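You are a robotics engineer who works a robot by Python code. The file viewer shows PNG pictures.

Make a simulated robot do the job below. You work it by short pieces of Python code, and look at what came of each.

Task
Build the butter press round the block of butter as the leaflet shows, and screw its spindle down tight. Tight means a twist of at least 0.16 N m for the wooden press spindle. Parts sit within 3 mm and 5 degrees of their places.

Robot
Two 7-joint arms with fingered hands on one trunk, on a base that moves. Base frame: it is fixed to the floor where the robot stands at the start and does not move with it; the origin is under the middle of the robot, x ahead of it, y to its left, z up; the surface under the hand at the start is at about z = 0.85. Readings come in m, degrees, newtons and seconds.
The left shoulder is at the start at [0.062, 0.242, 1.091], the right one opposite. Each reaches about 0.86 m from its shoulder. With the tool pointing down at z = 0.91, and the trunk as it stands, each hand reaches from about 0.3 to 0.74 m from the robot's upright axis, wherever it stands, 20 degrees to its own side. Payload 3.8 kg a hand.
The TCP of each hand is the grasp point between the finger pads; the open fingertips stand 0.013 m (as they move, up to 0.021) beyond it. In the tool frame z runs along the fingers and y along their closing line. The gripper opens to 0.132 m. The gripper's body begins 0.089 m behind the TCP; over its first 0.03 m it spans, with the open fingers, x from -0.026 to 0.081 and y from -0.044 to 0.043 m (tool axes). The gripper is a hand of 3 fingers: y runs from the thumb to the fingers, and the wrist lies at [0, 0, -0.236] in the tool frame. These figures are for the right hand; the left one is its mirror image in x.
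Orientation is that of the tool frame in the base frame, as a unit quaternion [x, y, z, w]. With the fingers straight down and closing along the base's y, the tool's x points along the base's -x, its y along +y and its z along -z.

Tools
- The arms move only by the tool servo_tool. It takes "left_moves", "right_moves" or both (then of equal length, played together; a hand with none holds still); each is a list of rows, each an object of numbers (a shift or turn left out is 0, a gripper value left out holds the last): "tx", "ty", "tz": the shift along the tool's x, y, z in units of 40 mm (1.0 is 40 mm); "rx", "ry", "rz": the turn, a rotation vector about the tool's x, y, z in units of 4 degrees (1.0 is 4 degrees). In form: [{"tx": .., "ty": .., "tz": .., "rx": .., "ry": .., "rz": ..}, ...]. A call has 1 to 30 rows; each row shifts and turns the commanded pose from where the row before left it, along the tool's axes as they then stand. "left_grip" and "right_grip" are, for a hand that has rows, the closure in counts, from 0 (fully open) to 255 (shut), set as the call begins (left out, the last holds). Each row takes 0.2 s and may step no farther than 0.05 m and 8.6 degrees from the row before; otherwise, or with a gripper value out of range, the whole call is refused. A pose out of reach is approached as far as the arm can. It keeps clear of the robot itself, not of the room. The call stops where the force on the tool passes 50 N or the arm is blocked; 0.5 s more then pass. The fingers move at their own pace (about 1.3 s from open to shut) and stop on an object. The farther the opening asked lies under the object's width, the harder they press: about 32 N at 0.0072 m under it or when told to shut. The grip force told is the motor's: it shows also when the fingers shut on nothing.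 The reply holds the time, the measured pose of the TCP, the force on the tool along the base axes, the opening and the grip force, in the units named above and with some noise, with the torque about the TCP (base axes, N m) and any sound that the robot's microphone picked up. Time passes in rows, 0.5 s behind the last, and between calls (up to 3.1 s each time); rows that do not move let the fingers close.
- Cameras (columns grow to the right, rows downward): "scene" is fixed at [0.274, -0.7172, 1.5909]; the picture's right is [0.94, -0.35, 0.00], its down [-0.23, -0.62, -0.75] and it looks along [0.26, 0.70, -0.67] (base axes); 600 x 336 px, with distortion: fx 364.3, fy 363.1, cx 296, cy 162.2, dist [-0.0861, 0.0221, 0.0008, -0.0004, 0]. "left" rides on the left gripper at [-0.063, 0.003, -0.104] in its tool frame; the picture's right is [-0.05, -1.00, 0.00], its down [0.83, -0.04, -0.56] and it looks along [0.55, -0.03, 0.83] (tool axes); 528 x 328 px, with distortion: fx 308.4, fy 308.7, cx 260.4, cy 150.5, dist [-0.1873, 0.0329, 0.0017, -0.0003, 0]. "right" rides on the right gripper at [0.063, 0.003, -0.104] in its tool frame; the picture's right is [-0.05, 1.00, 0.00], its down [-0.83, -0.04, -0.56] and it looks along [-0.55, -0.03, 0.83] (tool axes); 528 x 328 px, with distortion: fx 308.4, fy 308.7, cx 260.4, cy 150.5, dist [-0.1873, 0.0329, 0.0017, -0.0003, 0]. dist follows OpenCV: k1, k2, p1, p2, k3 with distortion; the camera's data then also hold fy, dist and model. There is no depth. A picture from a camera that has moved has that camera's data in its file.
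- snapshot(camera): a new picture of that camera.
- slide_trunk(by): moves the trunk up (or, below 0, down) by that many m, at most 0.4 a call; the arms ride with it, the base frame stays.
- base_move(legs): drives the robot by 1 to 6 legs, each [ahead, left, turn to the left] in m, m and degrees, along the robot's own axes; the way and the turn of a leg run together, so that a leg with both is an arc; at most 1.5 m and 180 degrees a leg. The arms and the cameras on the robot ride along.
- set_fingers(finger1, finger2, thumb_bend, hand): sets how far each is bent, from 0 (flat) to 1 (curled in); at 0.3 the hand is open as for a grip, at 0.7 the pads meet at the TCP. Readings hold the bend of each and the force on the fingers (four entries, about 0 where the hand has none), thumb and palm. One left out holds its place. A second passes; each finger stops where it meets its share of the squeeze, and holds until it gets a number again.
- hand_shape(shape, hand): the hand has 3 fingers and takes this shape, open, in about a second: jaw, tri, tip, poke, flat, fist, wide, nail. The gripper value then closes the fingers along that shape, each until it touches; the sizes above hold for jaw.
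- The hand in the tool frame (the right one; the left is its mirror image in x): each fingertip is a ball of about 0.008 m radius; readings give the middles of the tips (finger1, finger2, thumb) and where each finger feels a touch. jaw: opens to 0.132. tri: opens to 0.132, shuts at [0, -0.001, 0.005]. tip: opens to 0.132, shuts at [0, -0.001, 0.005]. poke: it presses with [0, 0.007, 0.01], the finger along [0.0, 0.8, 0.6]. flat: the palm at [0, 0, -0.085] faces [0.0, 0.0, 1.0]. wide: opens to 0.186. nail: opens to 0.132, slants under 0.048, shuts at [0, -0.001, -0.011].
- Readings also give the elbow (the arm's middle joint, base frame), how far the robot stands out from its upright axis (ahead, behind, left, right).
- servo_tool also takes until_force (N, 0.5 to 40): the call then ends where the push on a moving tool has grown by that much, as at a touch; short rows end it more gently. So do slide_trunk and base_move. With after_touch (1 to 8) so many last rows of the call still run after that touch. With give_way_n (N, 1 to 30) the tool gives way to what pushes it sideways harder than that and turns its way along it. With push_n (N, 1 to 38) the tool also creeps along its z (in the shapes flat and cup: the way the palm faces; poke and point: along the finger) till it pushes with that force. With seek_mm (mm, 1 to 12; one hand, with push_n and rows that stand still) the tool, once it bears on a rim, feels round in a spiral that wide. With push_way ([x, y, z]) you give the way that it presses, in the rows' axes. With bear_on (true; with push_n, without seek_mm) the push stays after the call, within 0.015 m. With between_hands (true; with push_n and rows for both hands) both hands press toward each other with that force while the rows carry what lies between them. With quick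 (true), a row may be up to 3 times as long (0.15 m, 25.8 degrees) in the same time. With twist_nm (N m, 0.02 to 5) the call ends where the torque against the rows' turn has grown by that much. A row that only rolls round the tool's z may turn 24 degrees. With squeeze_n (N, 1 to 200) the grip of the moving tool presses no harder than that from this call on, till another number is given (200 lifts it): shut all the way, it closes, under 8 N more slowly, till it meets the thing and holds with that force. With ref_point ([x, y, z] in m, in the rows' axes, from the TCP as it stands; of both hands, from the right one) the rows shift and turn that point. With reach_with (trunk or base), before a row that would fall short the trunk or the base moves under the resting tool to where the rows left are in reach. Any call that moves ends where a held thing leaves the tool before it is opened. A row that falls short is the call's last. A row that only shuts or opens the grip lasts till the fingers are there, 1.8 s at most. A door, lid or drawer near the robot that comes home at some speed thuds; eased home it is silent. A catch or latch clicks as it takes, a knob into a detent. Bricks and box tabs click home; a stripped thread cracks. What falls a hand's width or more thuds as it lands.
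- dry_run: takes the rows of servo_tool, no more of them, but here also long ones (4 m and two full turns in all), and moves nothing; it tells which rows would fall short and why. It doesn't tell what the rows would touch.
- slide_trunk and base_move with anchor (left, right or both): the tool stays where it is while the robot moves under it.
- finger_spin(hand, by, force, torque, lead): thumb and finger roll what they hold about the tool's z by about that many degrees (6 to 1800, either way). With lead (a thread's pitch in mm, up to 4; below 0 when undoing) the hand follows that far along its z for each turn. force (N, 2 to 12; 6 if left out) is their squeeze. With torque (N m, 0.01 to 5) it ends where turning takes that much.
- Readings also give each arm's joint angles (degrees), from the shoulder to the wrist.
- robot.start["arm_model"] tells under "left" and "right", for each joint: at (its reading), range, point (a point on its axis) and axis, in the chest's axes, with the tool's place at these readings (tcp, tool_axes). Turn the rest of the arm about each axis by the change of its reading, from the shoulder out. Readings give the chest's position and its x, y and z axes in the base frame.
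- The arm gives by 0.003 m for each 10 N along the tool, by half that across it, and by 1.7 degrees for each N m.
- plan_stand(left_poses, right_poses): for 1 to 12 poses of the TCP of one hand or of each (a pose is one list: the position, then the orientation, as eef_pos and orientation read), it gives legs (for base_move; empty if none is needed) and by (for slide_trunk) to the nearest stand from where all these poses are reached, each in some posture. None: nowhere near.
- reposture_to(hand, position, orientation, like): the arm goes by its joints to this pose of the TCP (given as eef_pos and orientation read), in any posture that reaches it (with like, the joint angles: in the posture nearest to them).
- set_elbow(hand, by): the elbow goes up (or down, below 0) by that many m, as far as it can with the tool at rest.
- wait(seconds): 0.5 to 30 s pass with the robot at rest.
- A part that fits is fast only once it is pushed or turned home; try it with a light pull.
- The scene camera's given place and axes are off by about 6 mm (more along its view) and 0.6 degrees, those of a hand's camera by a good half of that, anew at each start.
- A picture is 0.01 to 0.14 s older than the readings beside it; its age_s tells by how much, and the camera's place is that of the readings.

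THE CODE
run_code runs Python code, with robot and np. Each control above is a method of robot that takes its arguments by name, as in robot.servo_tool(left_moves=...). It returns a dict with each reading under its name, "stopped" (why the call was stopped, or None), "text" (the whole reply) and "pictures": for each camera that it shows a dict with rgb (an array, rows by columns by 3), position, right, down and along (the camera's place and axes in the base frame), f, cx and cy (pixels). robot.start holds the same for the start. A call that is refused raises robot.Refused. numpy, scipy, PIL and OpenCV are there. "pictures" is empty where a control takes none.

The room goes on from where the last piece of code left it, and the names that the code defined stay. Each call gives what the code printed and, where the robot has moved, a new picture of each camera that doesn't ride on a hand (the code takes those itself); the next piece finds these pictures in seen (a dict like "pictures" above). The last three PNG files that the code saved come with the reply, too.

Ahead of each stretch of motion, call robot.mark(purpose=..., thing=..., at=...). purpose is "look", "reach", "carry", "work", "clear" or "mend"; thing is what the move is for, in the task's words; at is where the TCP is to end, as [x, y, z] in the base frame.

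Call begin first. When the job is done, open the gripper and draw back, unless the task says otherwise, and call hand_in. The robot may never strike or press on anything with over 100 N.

Request:
begin()

```text
The code runs in /workdir/runs/start0.
time_s: 0.0
left_eef_pos: [0.3098, 0.3116, 1.222]
left_orientation: [0.0, 1.0, 0.0, 0.0]
left_ft_force: [0.1, 0.0, 0.0]
left_moment: [-0.01, 0.0, 0.03]
left_opening: 0.1319
left_grasp_force: 0.0
left_shape: jaw
left_bend: [0.3, 0.3, 0.3]
left_finger forces: [0.0, 0.0, 0.0, 0.1, 0.0, 0.0]
left_fingertips: [[-0.0115, 0.0742, 0.0045], [0.0118, 0.0744, 0.0054], [-0.0003, -0.0751, 0.0042]]
left_joint angles: [27.9, 131.4, 39.0, 98.7, -38.3, 114.8, -47.5]
left_elbow: [0.1082, 0.4744, 1.3157]
right_eef_pos: [0.4383, 0.0184, 0.9869]
right_orientation: [-0.001, 1.0, 0.0, 0.0]
right_ft_force: [-0.8, 0.3, 0.5]
right_moment: [-0.02, -0.01, 0.02]
right_opening: 0.1321
right_grasp_force: 0.1
right_shape: jaw
right_bend: [0.3, 0.3, 0.3]
right_finger forces: [0.1, 0.1, 0.1, 0.1, 0.0, 0.0]
right_fingertips: [[0.0116, 0.0738, 0.0048], [-0.0117, 0.0742, 0.005], [-0.0004, -0.0748, 0.0048]]
right_joint angles: [106.8, 30.1, -48.0, 97.3, 89.0, -115.2, -1.4]
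right_elbow: [0.4019, -0.2503, 1.0991]
trunk travel left (down, up): [-0.4, 0.082]
robot x, y, heading: [0.0032, -0.0032, -0.1]
stands out: [0.485, 0.28, 0.553, 0.319]
chest position: [0.0339, -0.0008, 1.1]
chest axes: [[0.9148, 0.0, -0.4039], [0.0, 1.0, 0.0], [0.4039, 0.0, 0.9148]]
at 0 s; pictures: scene
```

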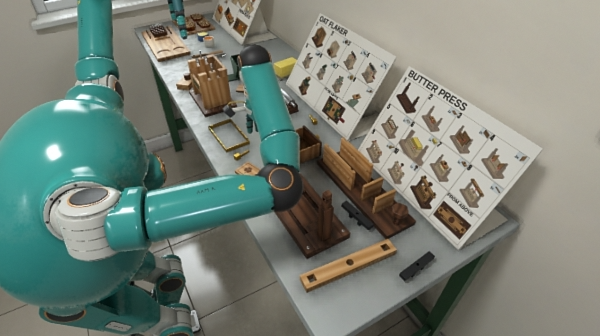

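```python
from PIL import Image
import cv2, json
print(robot.start.keys())
def snap(c):
    r=robot.snapshot(camera=c); return r['pictures'][c]
def save(p,name,box=None,s=2):
    im=Image.fromarray(p['rgb'])
    if box: im=im.crop(box)
    im=im.resize((int(im.width*s),int(im.height*s)),Image.LANCZOS); im.save(name)
S0=snap('scene'); R0=snap('right'); L0=snap('left')
print({k:v for k,v in S0.items() if k!='rgb'})
print({k:v for k,v in R0.items() if k!='rgb'})
save(S0,'s.png',(340,50,560,260),5)
save(R0,'r.png',None,2.5); save(L0,'l.png',None,2.5)
print(robot.start['arm_model'])
```

```text
dict_keys(['stopped', 'text', 'time_s', 'left_eef_pos', 'left_orientation', 'left_ft_force', 'left_moment', 'left_opening', 'left_grasp_force', 'left_shape', 'left_bend', 'left_finger forces', 'left_fingertips', 'left_joint angles', 'left_elbow', 'right_eef_pos', 'right_orientation', 'right_ft_force', 'right_moment', 'right_opening', 'right_grasp_force', 'right_shape', 'right_bend', 'right_finger forces', 'right_fingertips', 'right_joint angles', 'right_elbow', 'trunk travel left (down, up)', 'robot x, y, heading', 'stands out', 'chest position', 'chest axes', 'pictures', 'arm_model'])
{'position': array([ 0.274 , -0.7172,  1.5909]), 'right': array([ 0.9372, -0.3488,  0.    ]), 'down': array([-0.2325, -0.6246, -0.7456]), 'along': array([ 0.2601,  0.6987, -0.6664]), 'f': 364.3, 'cx': 296.0, 'cy': 162.2, 'fy': 363.1, 'dist': array([-0.0861,  0.0221,  0.0008, -0.0004,  0.    ]), 'model': 'radial', 'age_s': 0.121}
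{'position': array([0.375 , 0.0212, 1.0913]), 'right': array([5.050e-02, 9.987e-01, 9.000e-04]), 'down': array([ 0.8296, -0.0425,  0.5566]), 'along': array([ 0.556 , -0.0274, -0.8308]), 'f': 308.4, 'cx': 260.4, 'cy': 150.5, 'fy': 308.7, 'dist': array([-0.1873,  0.0329,  0.0017, -0.0003,  0.    ]), 'model': 'radial', 'age_s': 0.102}
{'left': {'at': [27.88, 131.39, 38.98, 98.65, -38.34, 114.81, -47.53], 'range': [[-66.0, 170.0], [-23.0, 147.0], [-147.0, 147.0], [2.0, 144.0], [-164.0, 164.0], [-115.0, 115.0], [-172.0, 172.0]], 'point': [[0.02, 0.1739, 0.0], [0.0295, 0.2422, 0.0023], [0.011, 0.3161, 0.0618], [-0.0199, 0.4737, 0.2231], [0.0186, 0.4354, 0.3068], [0.1082, 0.3114, 0.4392], [0.1304, 0.3114, 0.3889]], 'axis': [[0.0, -0.9553, -0.2955], [0.8839, -0.1382, 0.4467], [0.1917, -0.7642, -0.6158], [0.8876, 0.4028, -0.2236], [-0.443, 0.6129, -0.6543], [0.6177, 0.7376, 0.2728], [-0.404, 0.0, 0.9148]], 'slides': [False, False, False, False, False, False, False], 'tcp': [0.2037, 0.3114, 0.223], 'tool_axes': [[-0.9148, 0.0, -0.404], [0.0, 1.0, 0.0], [0.404, 0.0, -0.9148]]}, 'right': {'at': [106.79, 30.12, -48.01, 97.29, 88.96, -115.17, -1.35], 'range': [[-66.0, 170.0], [-23.0, 147.0], [-147.0, 147.0], [2.0, 144.0], [-164.0, 164.0], [-115.0, 115.0], [-172.0, 172.0]], 'point': [[0.02, -0.1739, 0.0], [0.0395, -0.2351, 0.0251], [0.1298, -0.2478, 0.0575], [0.3394, -0.2508, 0.1463], [0.3521, -0.1651, 0.1956], [0.3213, 0.0181, 0.2761], [0.3435, 0.0181, 0.2258]], 'axis': [[0.0, -0.9553, 0.2955], [0.2889, -0.2829, -0.9146], [0.9331, -0.1306, 0.3351], [-0.358, -0.4254, 0.8312], [-0.1521, 0.9049, 0.3976], [0.9146, -0.0237, 0.4038], [0.4039, 0.0, -0.9148]], 'slides': [False, False, False, False, False, False, False], 'tcp': [0.4168, 0.0181, 0.0599], 'tool_axes': [[-0.9148, 0.0001, -0.4039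], [0.0001, 1.0, 0.0], [0.4039, 0.0, -0.9148]]}}
at 0 s; pictures: s.png, r.png, l.png
```

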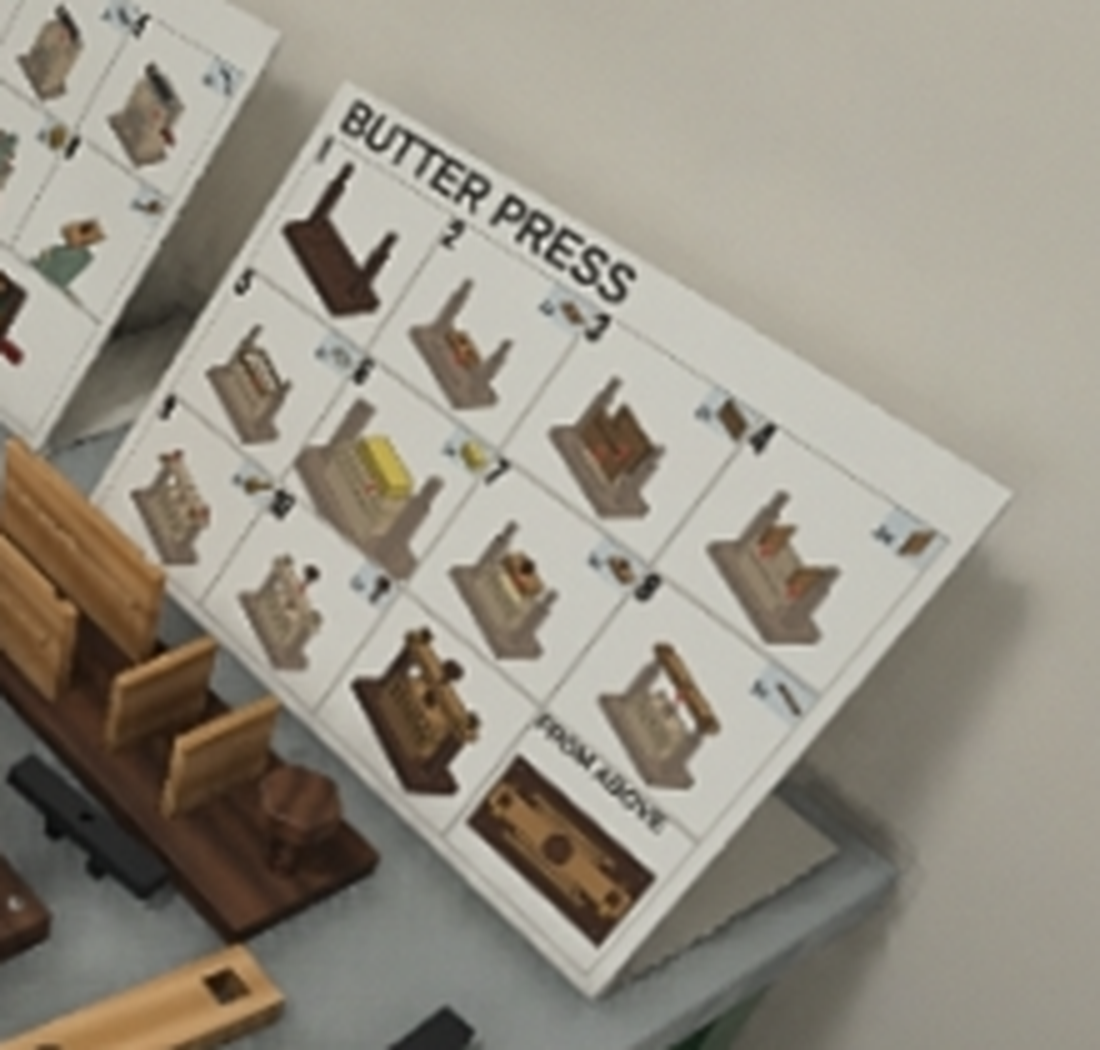

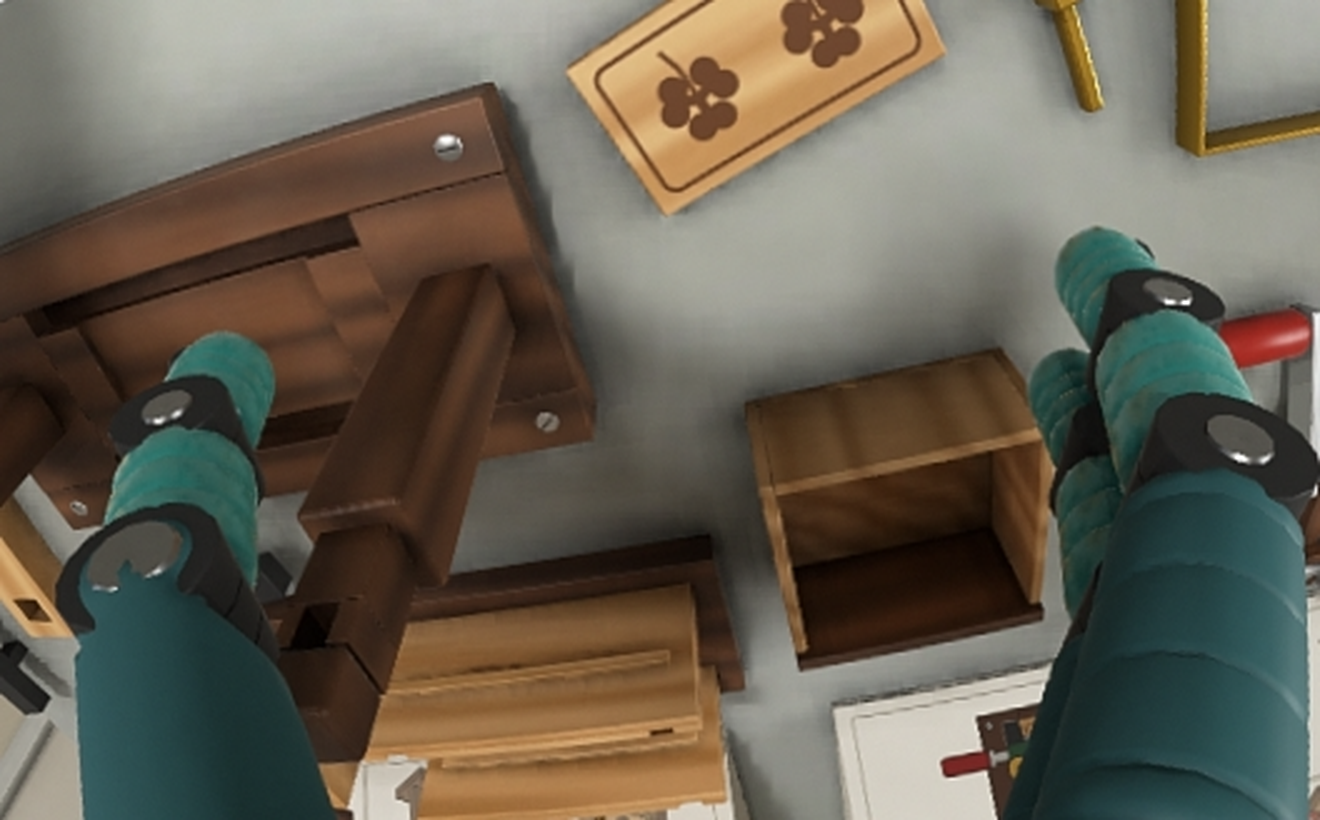

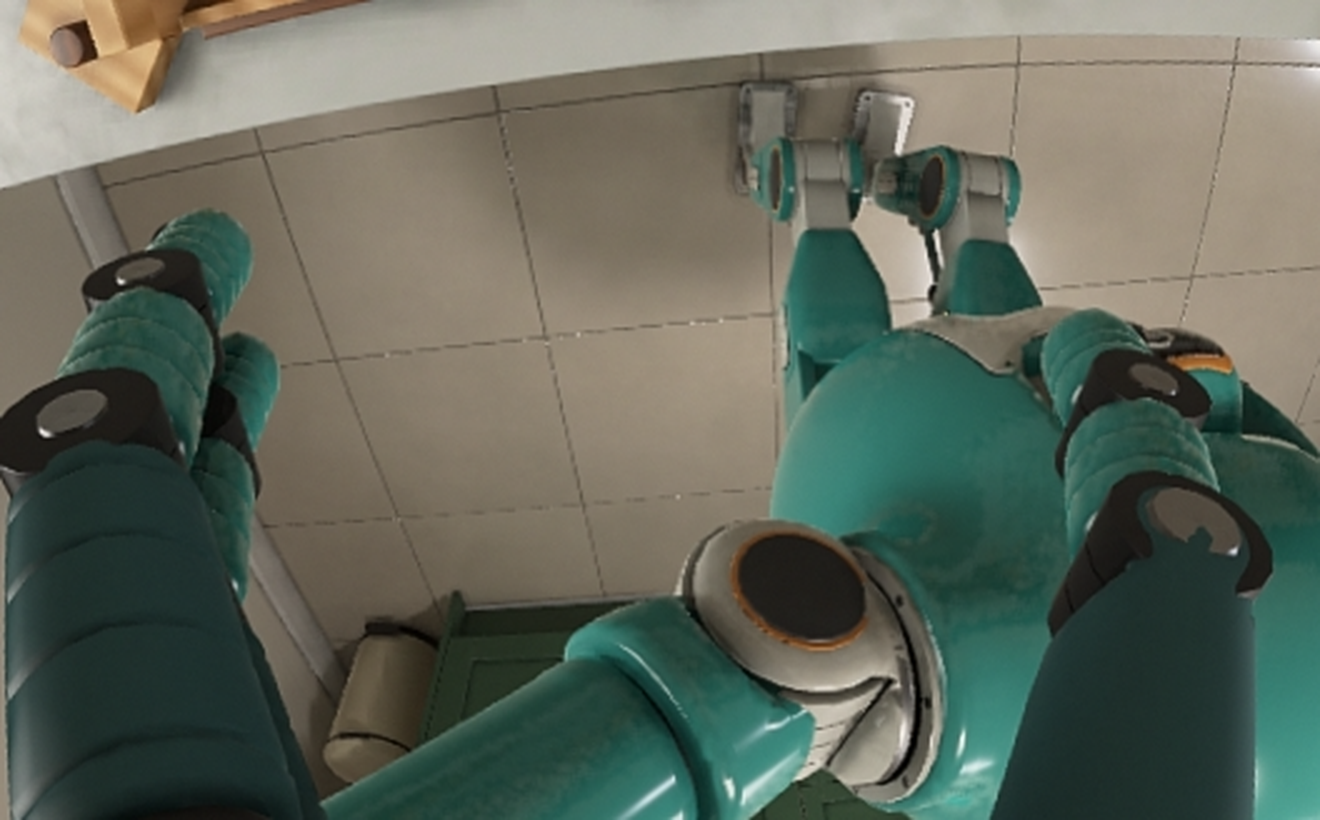

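```python
def avg(c,n=8):
    ps=[snap(c) for _ in range(n)]
    p=dict(ps[-1]); p['rgb']=np.mean([q['rgb'].astype(float) for q in ps],0).round().astype(np.uint8); return p
S0=avg('scene',12)
save(S0,'s1.png',(130,0,350,190),6)
save(S0,'s2.png',(250,120,480,310),6)
save(S0,'s3.png',None,2.5)
```

```text
at 0 s; pictures: s1.png, s2.png, s3.png
```

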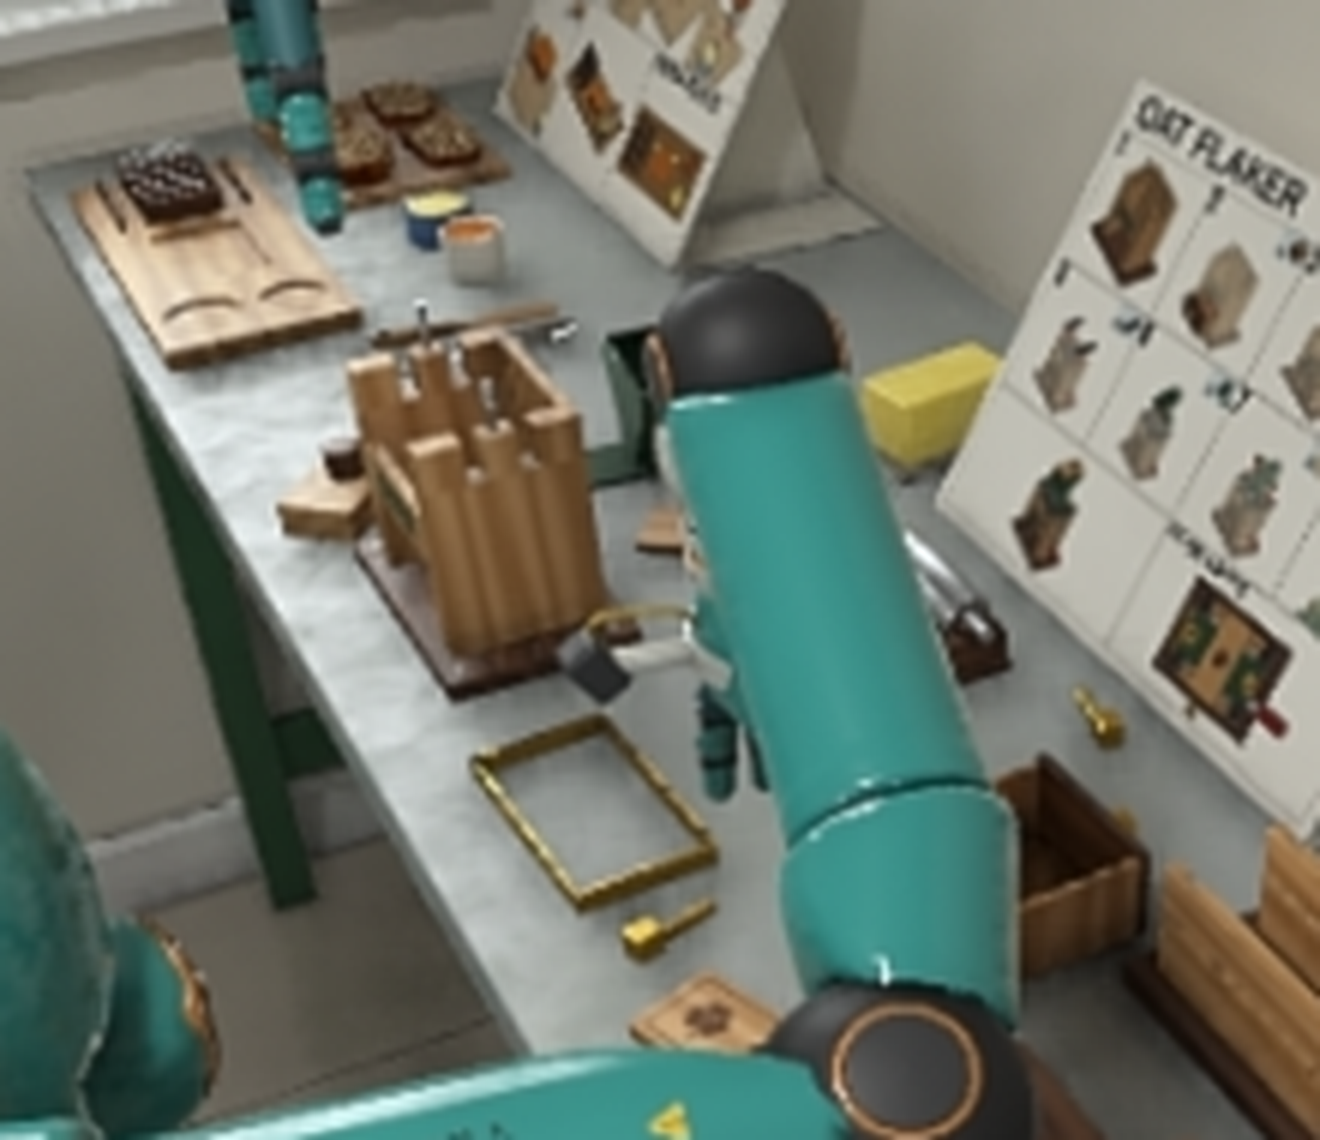

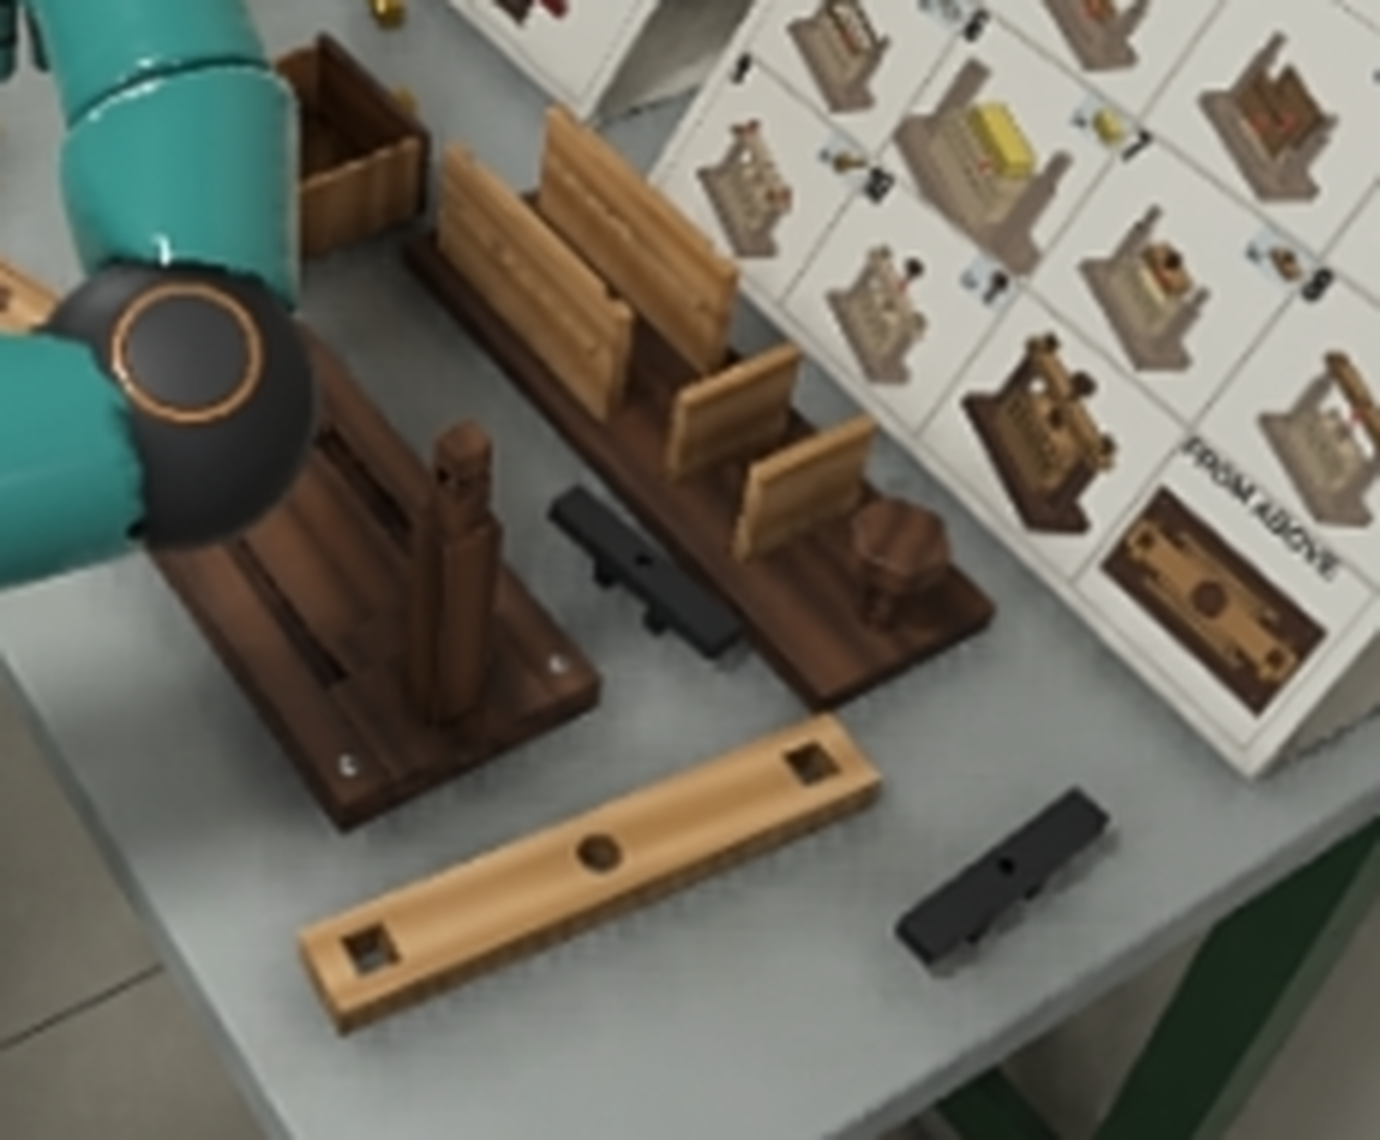

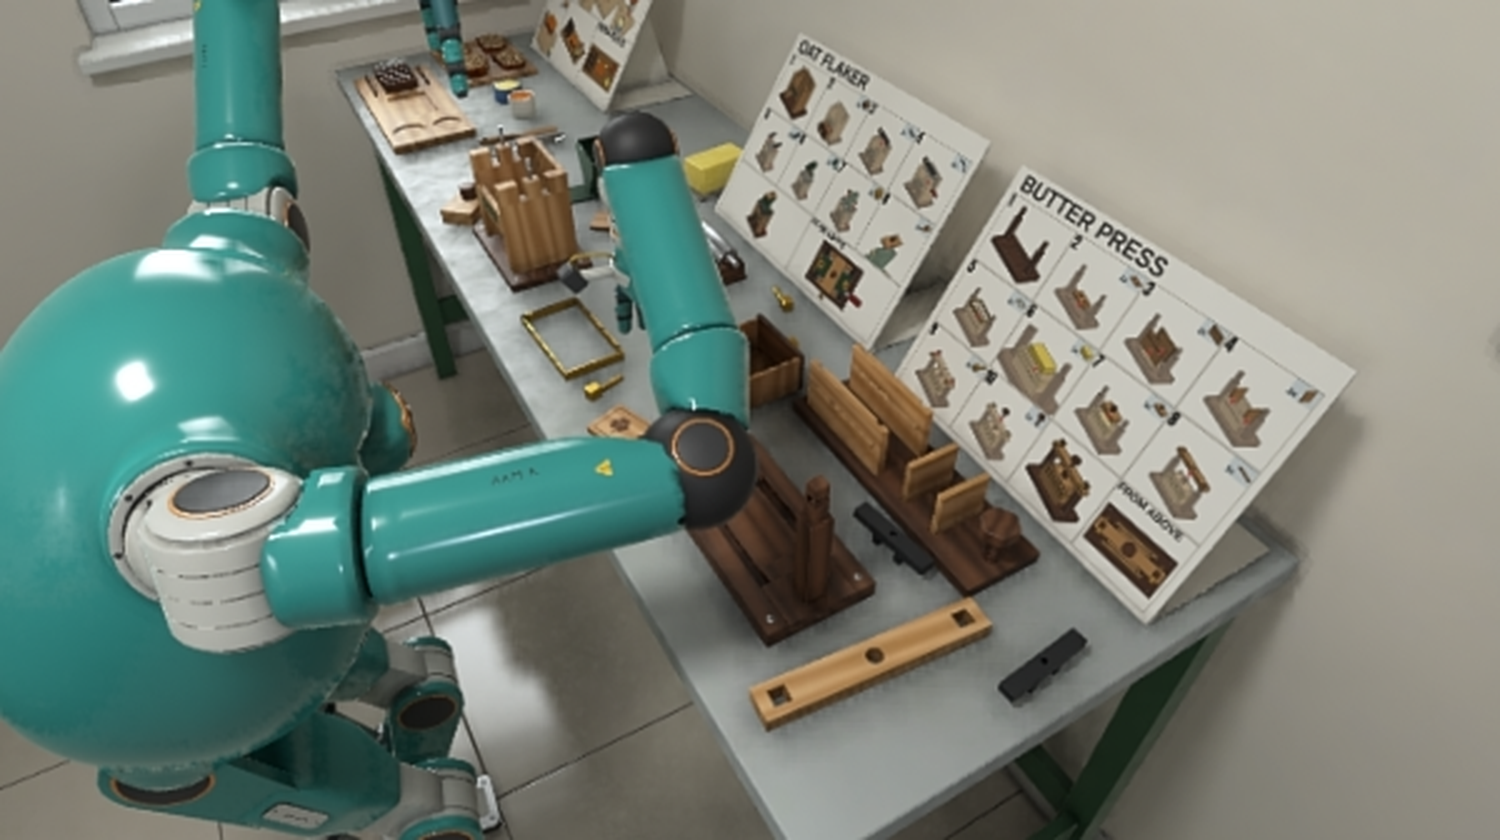

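```python
from scipy.spatial.transform import Rotation as Rot
def K(p): return np.array([[p['f'],0,p['cx']],[0,p['fy'],p['cy']],[0,0,1.]])
def Rm(p): return np.array([p['right'],p['down'],p['along']])
def ray(p,uv):
    uv=np.array(uv,float).reshape(-1,1,2)
    n=cv2.undistortPointsIter(uv,K(p),np.array(p['dist']),None,None,(3,100,1e-10)).reshape(-1,2)
    d=np.c_[n,np.ones(len(n))]@Rm(p)
    return d/np.linalg.norm(d,axis=1,keepdims=True)
def onz(p,uv,z):
    d=ray(p,uv); t=(z-p['position'][2])/d[:,2]
    return (p['position']+d*t[:,None]).squeeze()
def proj(p,X):
    X=np.array(X,float).reshape(-1,3); c=(X-p['position'])@Rm(p).T
    x=c[:,0]/c[:,2]; y=c[:,1]/c[:,2]; k1,k2,p1,p2,k3=p['dist']; r2=x*x+y*y
    f=1+k1*r2+k2*r2**2
    xd=x*f+2*p1*x*y+p2*(r2+2*x*x); yd=y*f+p1*(r2+2*y*y)+2*p2*x*y
    o=np.c_[xd*p['f']+p['cx'],yd*p['fy']+p['cy']]
    o[(c[:,2]<=0)|(r2>3.0)]=-1e4
    return o
def tri(obs):
    A=np.zeros((3,3));b=np.zeros(3)
    for p,uv in obs:
        d=ray(p,uv)[0]; M=np.eye(3)-np.outer(d,d); A+=M; b+=M@p['position']
    X=np.linalg.solve(A,b)
    return X,[np.round(proj(p,X)[0]-np.array(uv),1) for p,uv in obs]
def warp(p,O,U,V,w,h,res):
    a,b=np.meshgrid(np.arange(int(w/res))*res,np.arange(int(h/res))*res)
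    X=np.array(O)+a[...,None]*np.array(U)+b[...,None]*np.array(V)
    m=proj(p,X.reshape(-1,3)).reshape(a.shape+(2,)).astype(np.float32)
    return cv2.remap(p['rgb'],m[...,0],m[...,1],cv2.INTER_CUBIC)
def top(p,z,x0,x1,y0,y1,res=0.0005,name=None,grid=0.05):
    # up = +x, right = -y
    im=warp(p,[x1,y1,z],[0,-1,0],[-1,0,0],y1-y0,x1-x0,res).copy()
    if grid:
        ov=im.copy()
        for x in np.arange(np.ceil(x0/grid)*grid,x1,grid):
            v=int(round((x1-x)/res)); cv2.line(ov,(0,v),(im.shape[1],v),(0,0,255),1); cv2.putText(im,'%.2f'%x,(2,v-2),0,0.45,(255,0,0),1);cv2.putText(ov,'%.2f'%x,(2,v-2),0,0.45,(255,0,0),1)
        for y in np.arange(np.ceil(y0/grid)*grid,y1,grid):
            u=int(round((y1-y)/res)); cv2.line(ov,(u,0),(u,im.shape[0]),(0,0,255),1); cv2.putText(im,'%.2f'%y,(u+2,12),0,0.45,(255,0,0),1);cv2.putText(ov,'%.2f'%y,(u+2,12),0,0.45,(255,0,0),1)
        im=cv2.addWeighted(im,0.7,ov,0.3,0)
    if name: Image.fromarray(im).save(name)
    return im
_=top(S0,0.85,0.25,0.9,-0.55,0.75,0.0008,'t.png')
# leaflet
src=np.float32([[340+345/5,50+82/5],[340+1012/5,50+493/5],[340+595/5,50+997/5],[340+65/5,50+530/5]])
H=cv2.getPerspectiveTransform(src,np.float32([[0,0],[1400,0],[1400,1200],[0,1200]]))
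Image.fromarray(cv2.warpPerspective(S0['rgb'],H,(1400,1200),flags=cv2.INTER_LANCZOS4)).save('leaf.png')
R0=avg('right',6)
_=top(R0,0.85,0.28,0.75,-0.3,0.25,0.0005,'t2.png')
```

```text
at 0 s; pictures: t.png, leaf.png, t2.png
```

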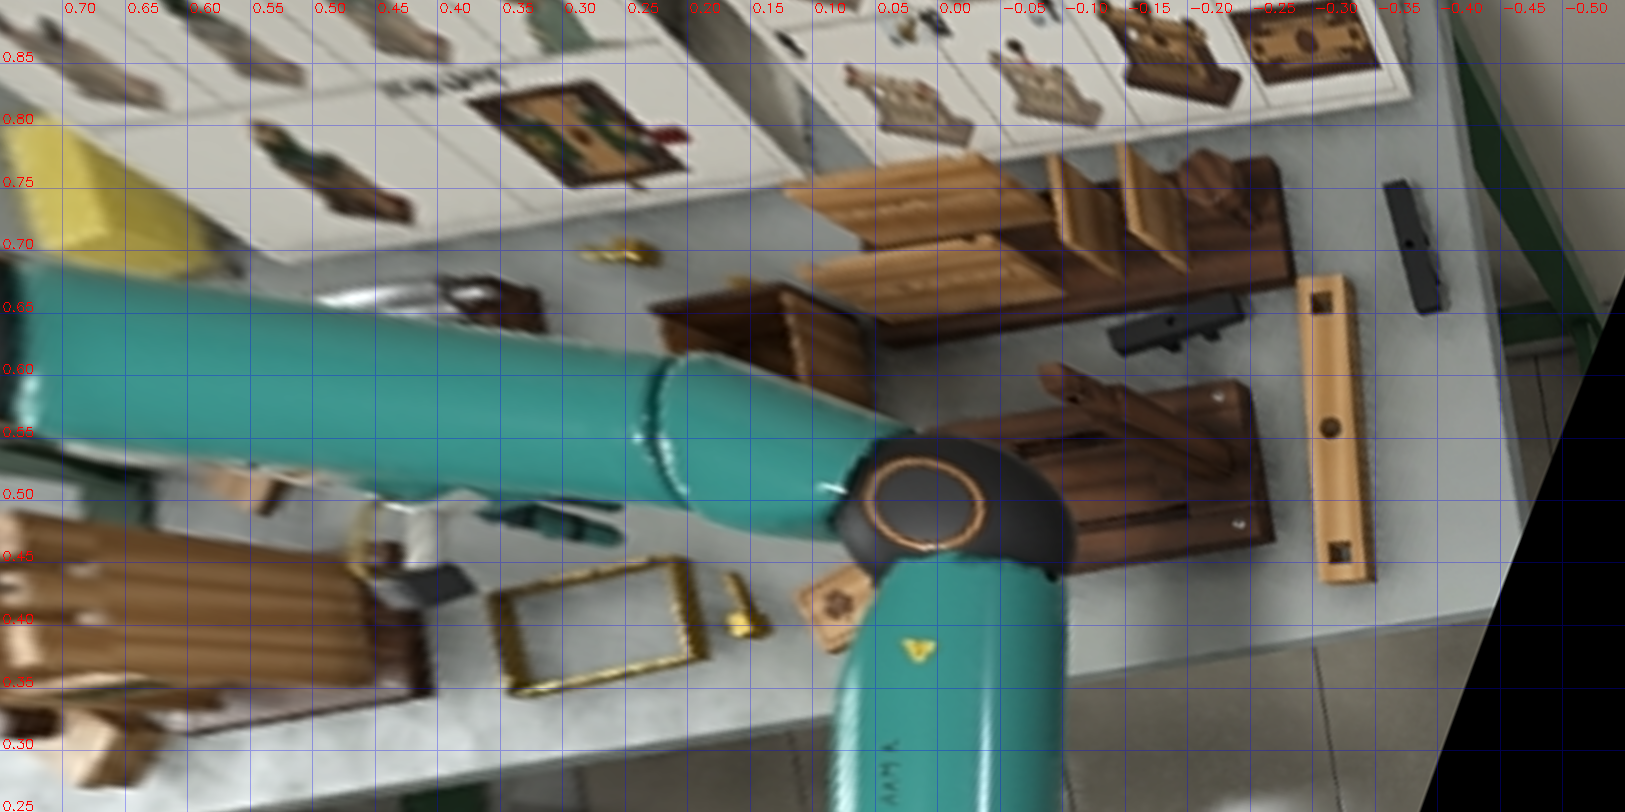

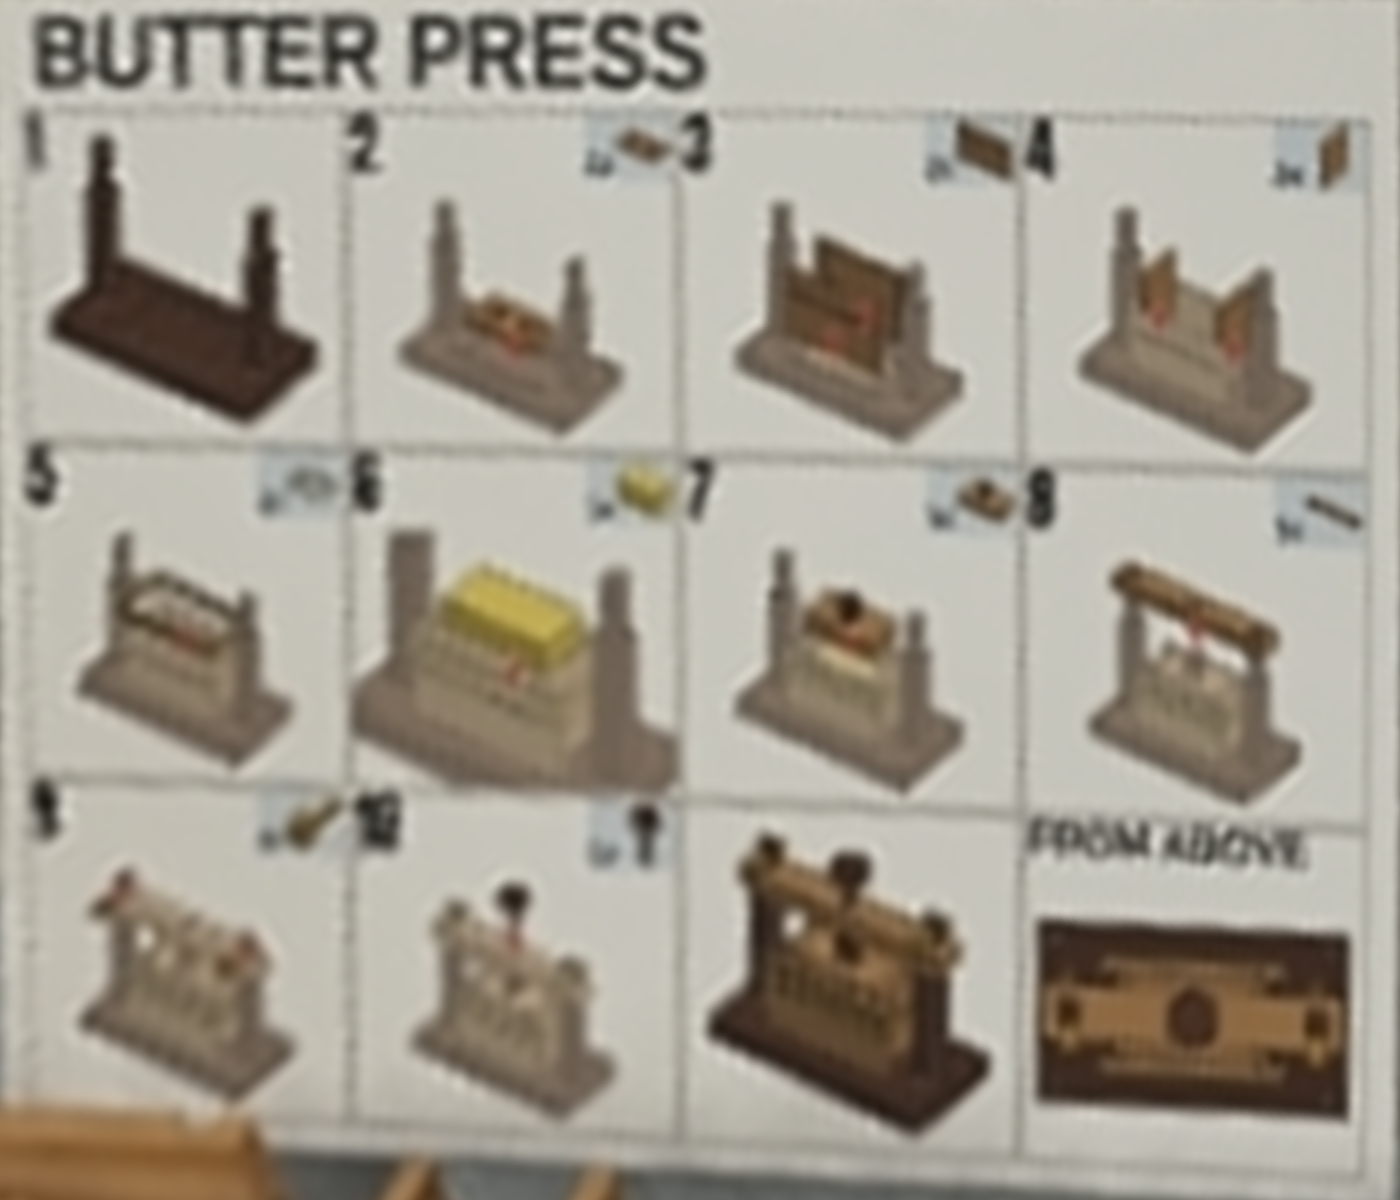

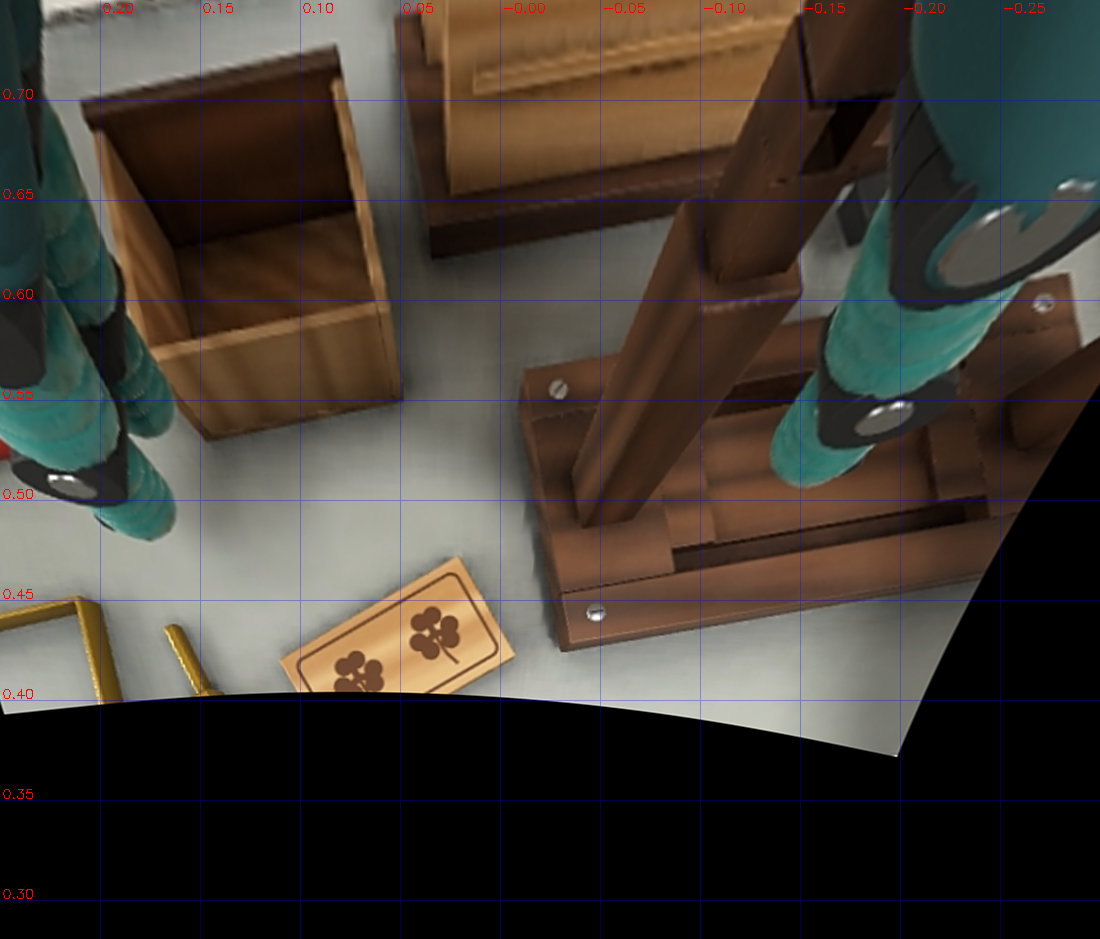

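```python
from scipy.optimize import least_squares
from scipy.spatial.transform import Slerp
r=robot.snapshot(camera='right'); print(r.keys()); print(r['text'])
AM=robot.start['arm_model']
def fk(hand,q,chest_p,chest_R,pts=False):
    m=AM[hand]; R=np.eye(3); t=np.zeros(3); P=[]
    for i in range(7):
        a=np.array(m['axis'][i]); a=a/np.linalg.norm(a); p=np.array(m['point'][i])
        P.append(R@p+t)
        Ri=Rot.from_rotvec(a*np.radians(q[i]-m['at'][i])).as_matrix()
        t=t+R@(p-Ri@p); R=R@Ri
    tcp=R@np.array(m['tcp'])+t; T=R@np.array(m['tool_axes']).T
    if pts: return [chest_p+chest_R@p for p in P]+[chest_p+chest_R@tcp]
    return chest_p+chest_R@tcp, chest_R@T
st=robot.start
cp=np.array(st['chest position']); cR=np.array(st['chest axes']).T
for h in ['left','right']:
    print(fk(h,st[h+'_joint angles'],cp,cR)); print(np.round(fk(h,st[h+'_joint angles'],cp,cR,True),3))
# leaflet plane
bl=onz(S0,src[3],0.85); br=onz(S0,src[2],0.85); print(bl,br)
u=(br-bl)/np.linalg.norm(br-bl)
for uv,b in ((src[0],bl),(src[1],br)):
    d=ray(S0,uv)[0]; t=((b-S0['position'])@u)/(d@u); print(S0['position']+t*d)
```

```text
dict_keys(['stopped', 'text', 'taken', 'pictures'])
taken
(array([0.31007837, 0.31032671, 1.22171451]), array([[-1.00003448e+00,  5.69422381e-04,  6.49788765e-05],
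       [ 5.69455132e-04,  9.99999827e-01,  1.50123431e-04],
       [-6.48933816e-05,  1.50154342e-04, -1.00003463e+00]]))
[[0.052 0.173 1.092]
 [0.062 0.241 1.09 ]
 [0.069 0.315 1.152]
 [0.106 0.473 1.312]
 [0.175 0.434 1.373]
 [0.31  0.31  1.458]
 [0.31  0.31  1.403]
 [0.31  0.31  1.222]]
(array([0.439114  , 0.01734638, 0.98654833]), array([[-9.99992868e-01, -1.60392043e-03, -4.78751782e-04],
       [-1.59524846e-03,  9.99998668e-01, -2.77324302e-04],
       [ 4.79193594e-04, -3.16946097e-04, -9.99994097e-01]]))
[[ 0.052 -0.175  1.092]
 [ 0.08  -0.236  1.107]
 [ 0.176 -0.249  1.1  ]
 [ 0.403 -0.251  1.097]
 [ 0.435 -0.166  1.137]
 [ 0.439  0.017  1.223]
 [ 0.439  0.017  1.168]
 [ 0.439  0.017  0.987]]
[0.73995469 0.02491759 0.85      ] [ 0.82516716 -0.38045265  0.85      ]
[0.9090291  0.06045856 1.11103365]
[ 0.99892644 -0.34392688  1.09340362]
at 0 s; pictures: none, as the robot has not moved
```

```python
from scipy.interpolate import CubicSpline
ST={'r':robot.start}
def upd(r):
    if 'right_eef_pos' in r: ST['r']=r
    return r
def pose(h):
    r=ST['r']; return np.array(r[h+'_eef_pos'],float), Rot.from_quat(r[h+'_orientation']).as_matrix()
def Rz(a): return Rot.from_euler('z',a,degrees=True).as_matrix()
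def Ry(a): return Rot.from_euler('y',a,degrees=True).as_matrix()
def Rx(a): return Rot.from_euler('x',a,degrees=True).as_matrix()
D0=np.diag([-1.,1,-1])
def ori(yaw=0,fwd=0,side=0):
    # tool down, turned by yaw about the vertical; fwd tilts the fingers toward the yawed +x, side toward the yawed +y
    return Rz(yaw)@Ry(-fwd)@Rx(side)@D0
def rows_from(poses,p0,R0_):
    rows=[];p=p0;R=R0_
    for q,Q in poses:
        t=R.T@(q-p)/0.04; rv=np.degrees(Rot.from_matrix(R.T@Q).as_rotvec())/4
        rows.append(dict(tx=float(t[0]),ty=float(t[1]),tz=float(t[2]),rx=float(rv[0]),ry=float(rv[1]),rz=float(rv[2]))); p=q;R=Q
    return rows
def plan(p0,R0_,wps,v=0.04,w=7.5,blend=0.03,n=None,ease=True):
    P=[np.array(p0,float)];Q=[R0_]
    for wp in wps:
        P.append(P[-1] if wp[0] is None else np.array(wp[0],float)); Q.append(Q[-1] if (len(wp)<2 or wp[1] is None) else wp[1])
    seg=[max(np.linalg.norm(P[i+1]-P[i])/v,np.degrees(Rot.from_matrix(Q[i].T@Q[i+1]).magnitude())/w,1e-3) for i in range(len(P)-1)]
    s=np.r_[0,np.cumsum(seg)]; sl=Slerp(s,Rot.from_matrix(Q)); P=np.array(P)
    def lin(t): return np.array([np.interp(t,s,P[:,k]) for k in range(3)])
    b=blend/v
    def at(t):
        hw=min(b,t,s[-1]-t)
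        ts=np.clip(np.linspace(t-hw,t+hw,9),0,s[-1])
        return np.mean([lin(x) for x in ts],0), sl(ts).mean().as_matrix()
    L=s[-1]
    if n is None: n=int(np.ceil(L+(1.5 if (ease and L>1.5) else 0)-1e-6))
    n=max(n,1)
    wt=np.ones(n)
    if ease and n>=4: wt[0]=0.55; wt[-1]=0.3; wt[-2]=0.7
    ts=np.clip(np.cumsum(wt)/wt.sum()*L,0,L)
    return [at(t) for t in ts]
def brief(r,h):
    p,R=np.array(r[h+'_eef_pos']),Rot.from_quat(r[h+'_orientation']).as_matrix()
    e=Rot.from_matrix(R@D0).as_euler('ZYX',degrees=True)
    print(f"{h} t={r['time_s']} p={p.round(4)} yaw={e[0]:.1f} fwd={-e[1]:.1f} side={e[2]:.1f} F={r[h+'_ft_force']} M={r[h+'_moment']} open={r[h+'_opening']} gf={r[h+'_grasp_force']} ff={r[h+'_finger forces']} q={r[h+'_joint angles']} elb={r[h+'_elbow']} stopped={r['stopped']}")
    ex=[l for l in r['text'].split('\n') if not any(l.startswith(k) for k in ('left_','right_','time_s','trunk travel','robot x','stands out','chest '))]
    if ex: print('   ',ex)
def dry(h,wps,start=None,**k):
    p,R=pose(h)
    ps=plan(p,R,wps,**k)
    if len(ps)>30: ps=plan(p,R,wps,**{**k,'n':30})
    r=robot.dry_run(**{h+'_moves':rows_from(ps,p,R)}); print(len(ps),r['text']); return r
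def go(h,wps,grip=None,v=0.04,w=7.5,blend=0.03,n=None,ease=True,hold=0,quiet=False,**kw):
    p,R=pose(h); ps=plan(p,R,wps,v,w,blend,n,ease); rows=rows_from(ps,p,R)+[dict(tx=0.)]*hold
    while rows:
        a={h+'_moves':rows[:30]}; rows=rows[30:]
        if grip is not None: a[h+'_grip']=int(grip)
        r=upd(robot.servo_tool(**a,**kw))
        if r['stopped']: break
    if not quiet: brief(r,h)
    return r
_=dry('right',[([0.45,0.0,1.09],ori(3,6)),([0.66,-0.17,1.09],ori(11,18))])
print(_.keys())
```

```text
11 every row is in reach
right fingertips at the last pose, as now bent (base frame): [[0.637, -0.1, 1.082], [0.659, -0.096, 1.089], [0.676, -0.244, 1.087]]
dict_keys(['stopped', 'text', 'every row is in reach', 'right fingertips at the last pose, as now bent (base frame)', 'pictures'])
at 0 s; pictures: scene
```

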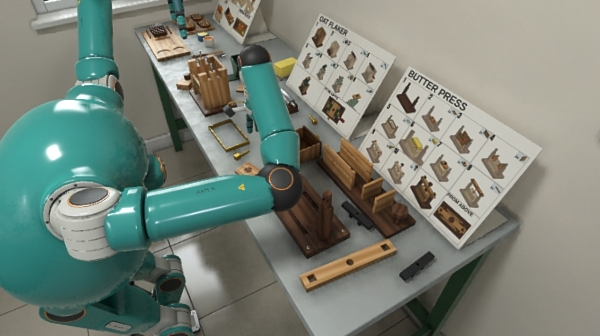

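```python
# base screws seen in both cameras
print(tri([(S0,(250+347/6-.5,120+765/6-.5)),(S0,(250+347/6-.5,120+765/6-.5))]) if 0 else '')
print(tri([(S0,(250+557/6-.5,120+662/6-.5)),(R0,(78/2.5-.5,508/2.5-.5))]))
b=onz(S0,(250+447/6-.5,120+695/6-.5),0.868); print(b)
for z in (1.0,1.02,1.04,1.06): print(z,onz(S0,(250+462/6-.5,120+440/6-.5),z))
for z in (0.85,0.86,0.87): print(z,onz(R0,[(447/2.5-.5,146/2.5-.5),(546/2.5-.5,421/2.5-.5),(78/2.5-.5,508/2.5-.5)],z), onz(S0,[(250+557/6-.5,120+662/6-.5),(250+347/6-.5,120+765/6-.5)],z))
```

```text
(array([ 0.57318527, -0.24012749,  0.87614791]), [array([ 0.3, -0.2]), array([-0.2, -0.7])])
[ 0.52651719 -0.23456116  0.868     ]
1.0 [ 0.53245938 -0.21756665  1.        ]
1.02 [ 0.52371139 -0.23447758  1.02      ]
1.04 [ 0.5149634 -0.2513885  1.04     ]
1.06 [ 0.50621541 -0.26829943  1.06      ]
0.85 [[ 0.4434569  -0.04824107  0.85      ]
 [ 0.5548697  -0.02949673  0.85      ]
 [ 0.59847425 -0.27224074  0.85      ]] [[ 0.58323607 -0.22315329  0.85      ]
 [ 0.48085557 -0.24047553  0.85      ]]
0.86 [[ 0.4406199  -0.04536328  0.86      ]
 [ 0.5474155  -0.02739575  0.86      ]
 [ 0.58921299 -0.26007991  0.86      ]] [[ 0.57906228 -0.22982149  0.86      ]
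 [ 0.47806362 -0.24690993  0.86      ]]
0.87 [[ 0.43778289 -0.04248549  0.87      ]
 [ 0.53996131 -0.02529476  0.87      ]
 [ 0.57995172 -0.24791908  0.87      ]] [[ 0.57488849 -0.23648969  0.87      ]
 [ 0.47527167 -0.25334433  0.87      ]]
at 0 s; pictures: none, as the robot has not moved
```

```python
robot.mark(purpose='look',thing='butter press leaflet and rack',at=[0.66,-0.17,1.09])
r=go('right',[([0.445,0.01,1.09],ori(3,6)),([0.66,-0.17,1.09],ori(11,18))])
R1=avg('right',6); save(R1,'r.png',None,3)
S1=avg('scene',8); save(S1,'s1.png',(150,30,370,230),6)
LO=np.array([0.909,0.06,1.105]);LU=np.array([0.0852,-0.4054,0]);LU/=np.linalg.norm(LU);LV=np.array([0.74,0.025,0.85])-LO;LV-=LU*(LV@LU);LV/=np.linalg.norm(LV)
Image.fromarray(warp(R1,LO-0.01*LU,LU,LV,0.44,0.32,0.0003)).save('leaf.png')
```

```text
right t=3.0 p=[ 0.6599 -0.1712  1.0898] yaw=10.9 fwd=17.8 side=0.2 F=[0.0, -0.6, -0.3] M=[-0.03, -0.01, 0.0] open=0.1321 gf=0.0 ff=[0.1, 0.0, 0.0, 0.0, 0.0, 0.0] q=[123.6, 54.7, -68.6, 67.0, 91.1, -93.5, -60.0] elb=[0.364, -0.3557, 1.2134] stopped=None
    ["right joints allow a turn about the tool's z of: [230.0, -110.0]"]
at 3 s; pictures: scene, r.png, s1.png, leaf.png
```

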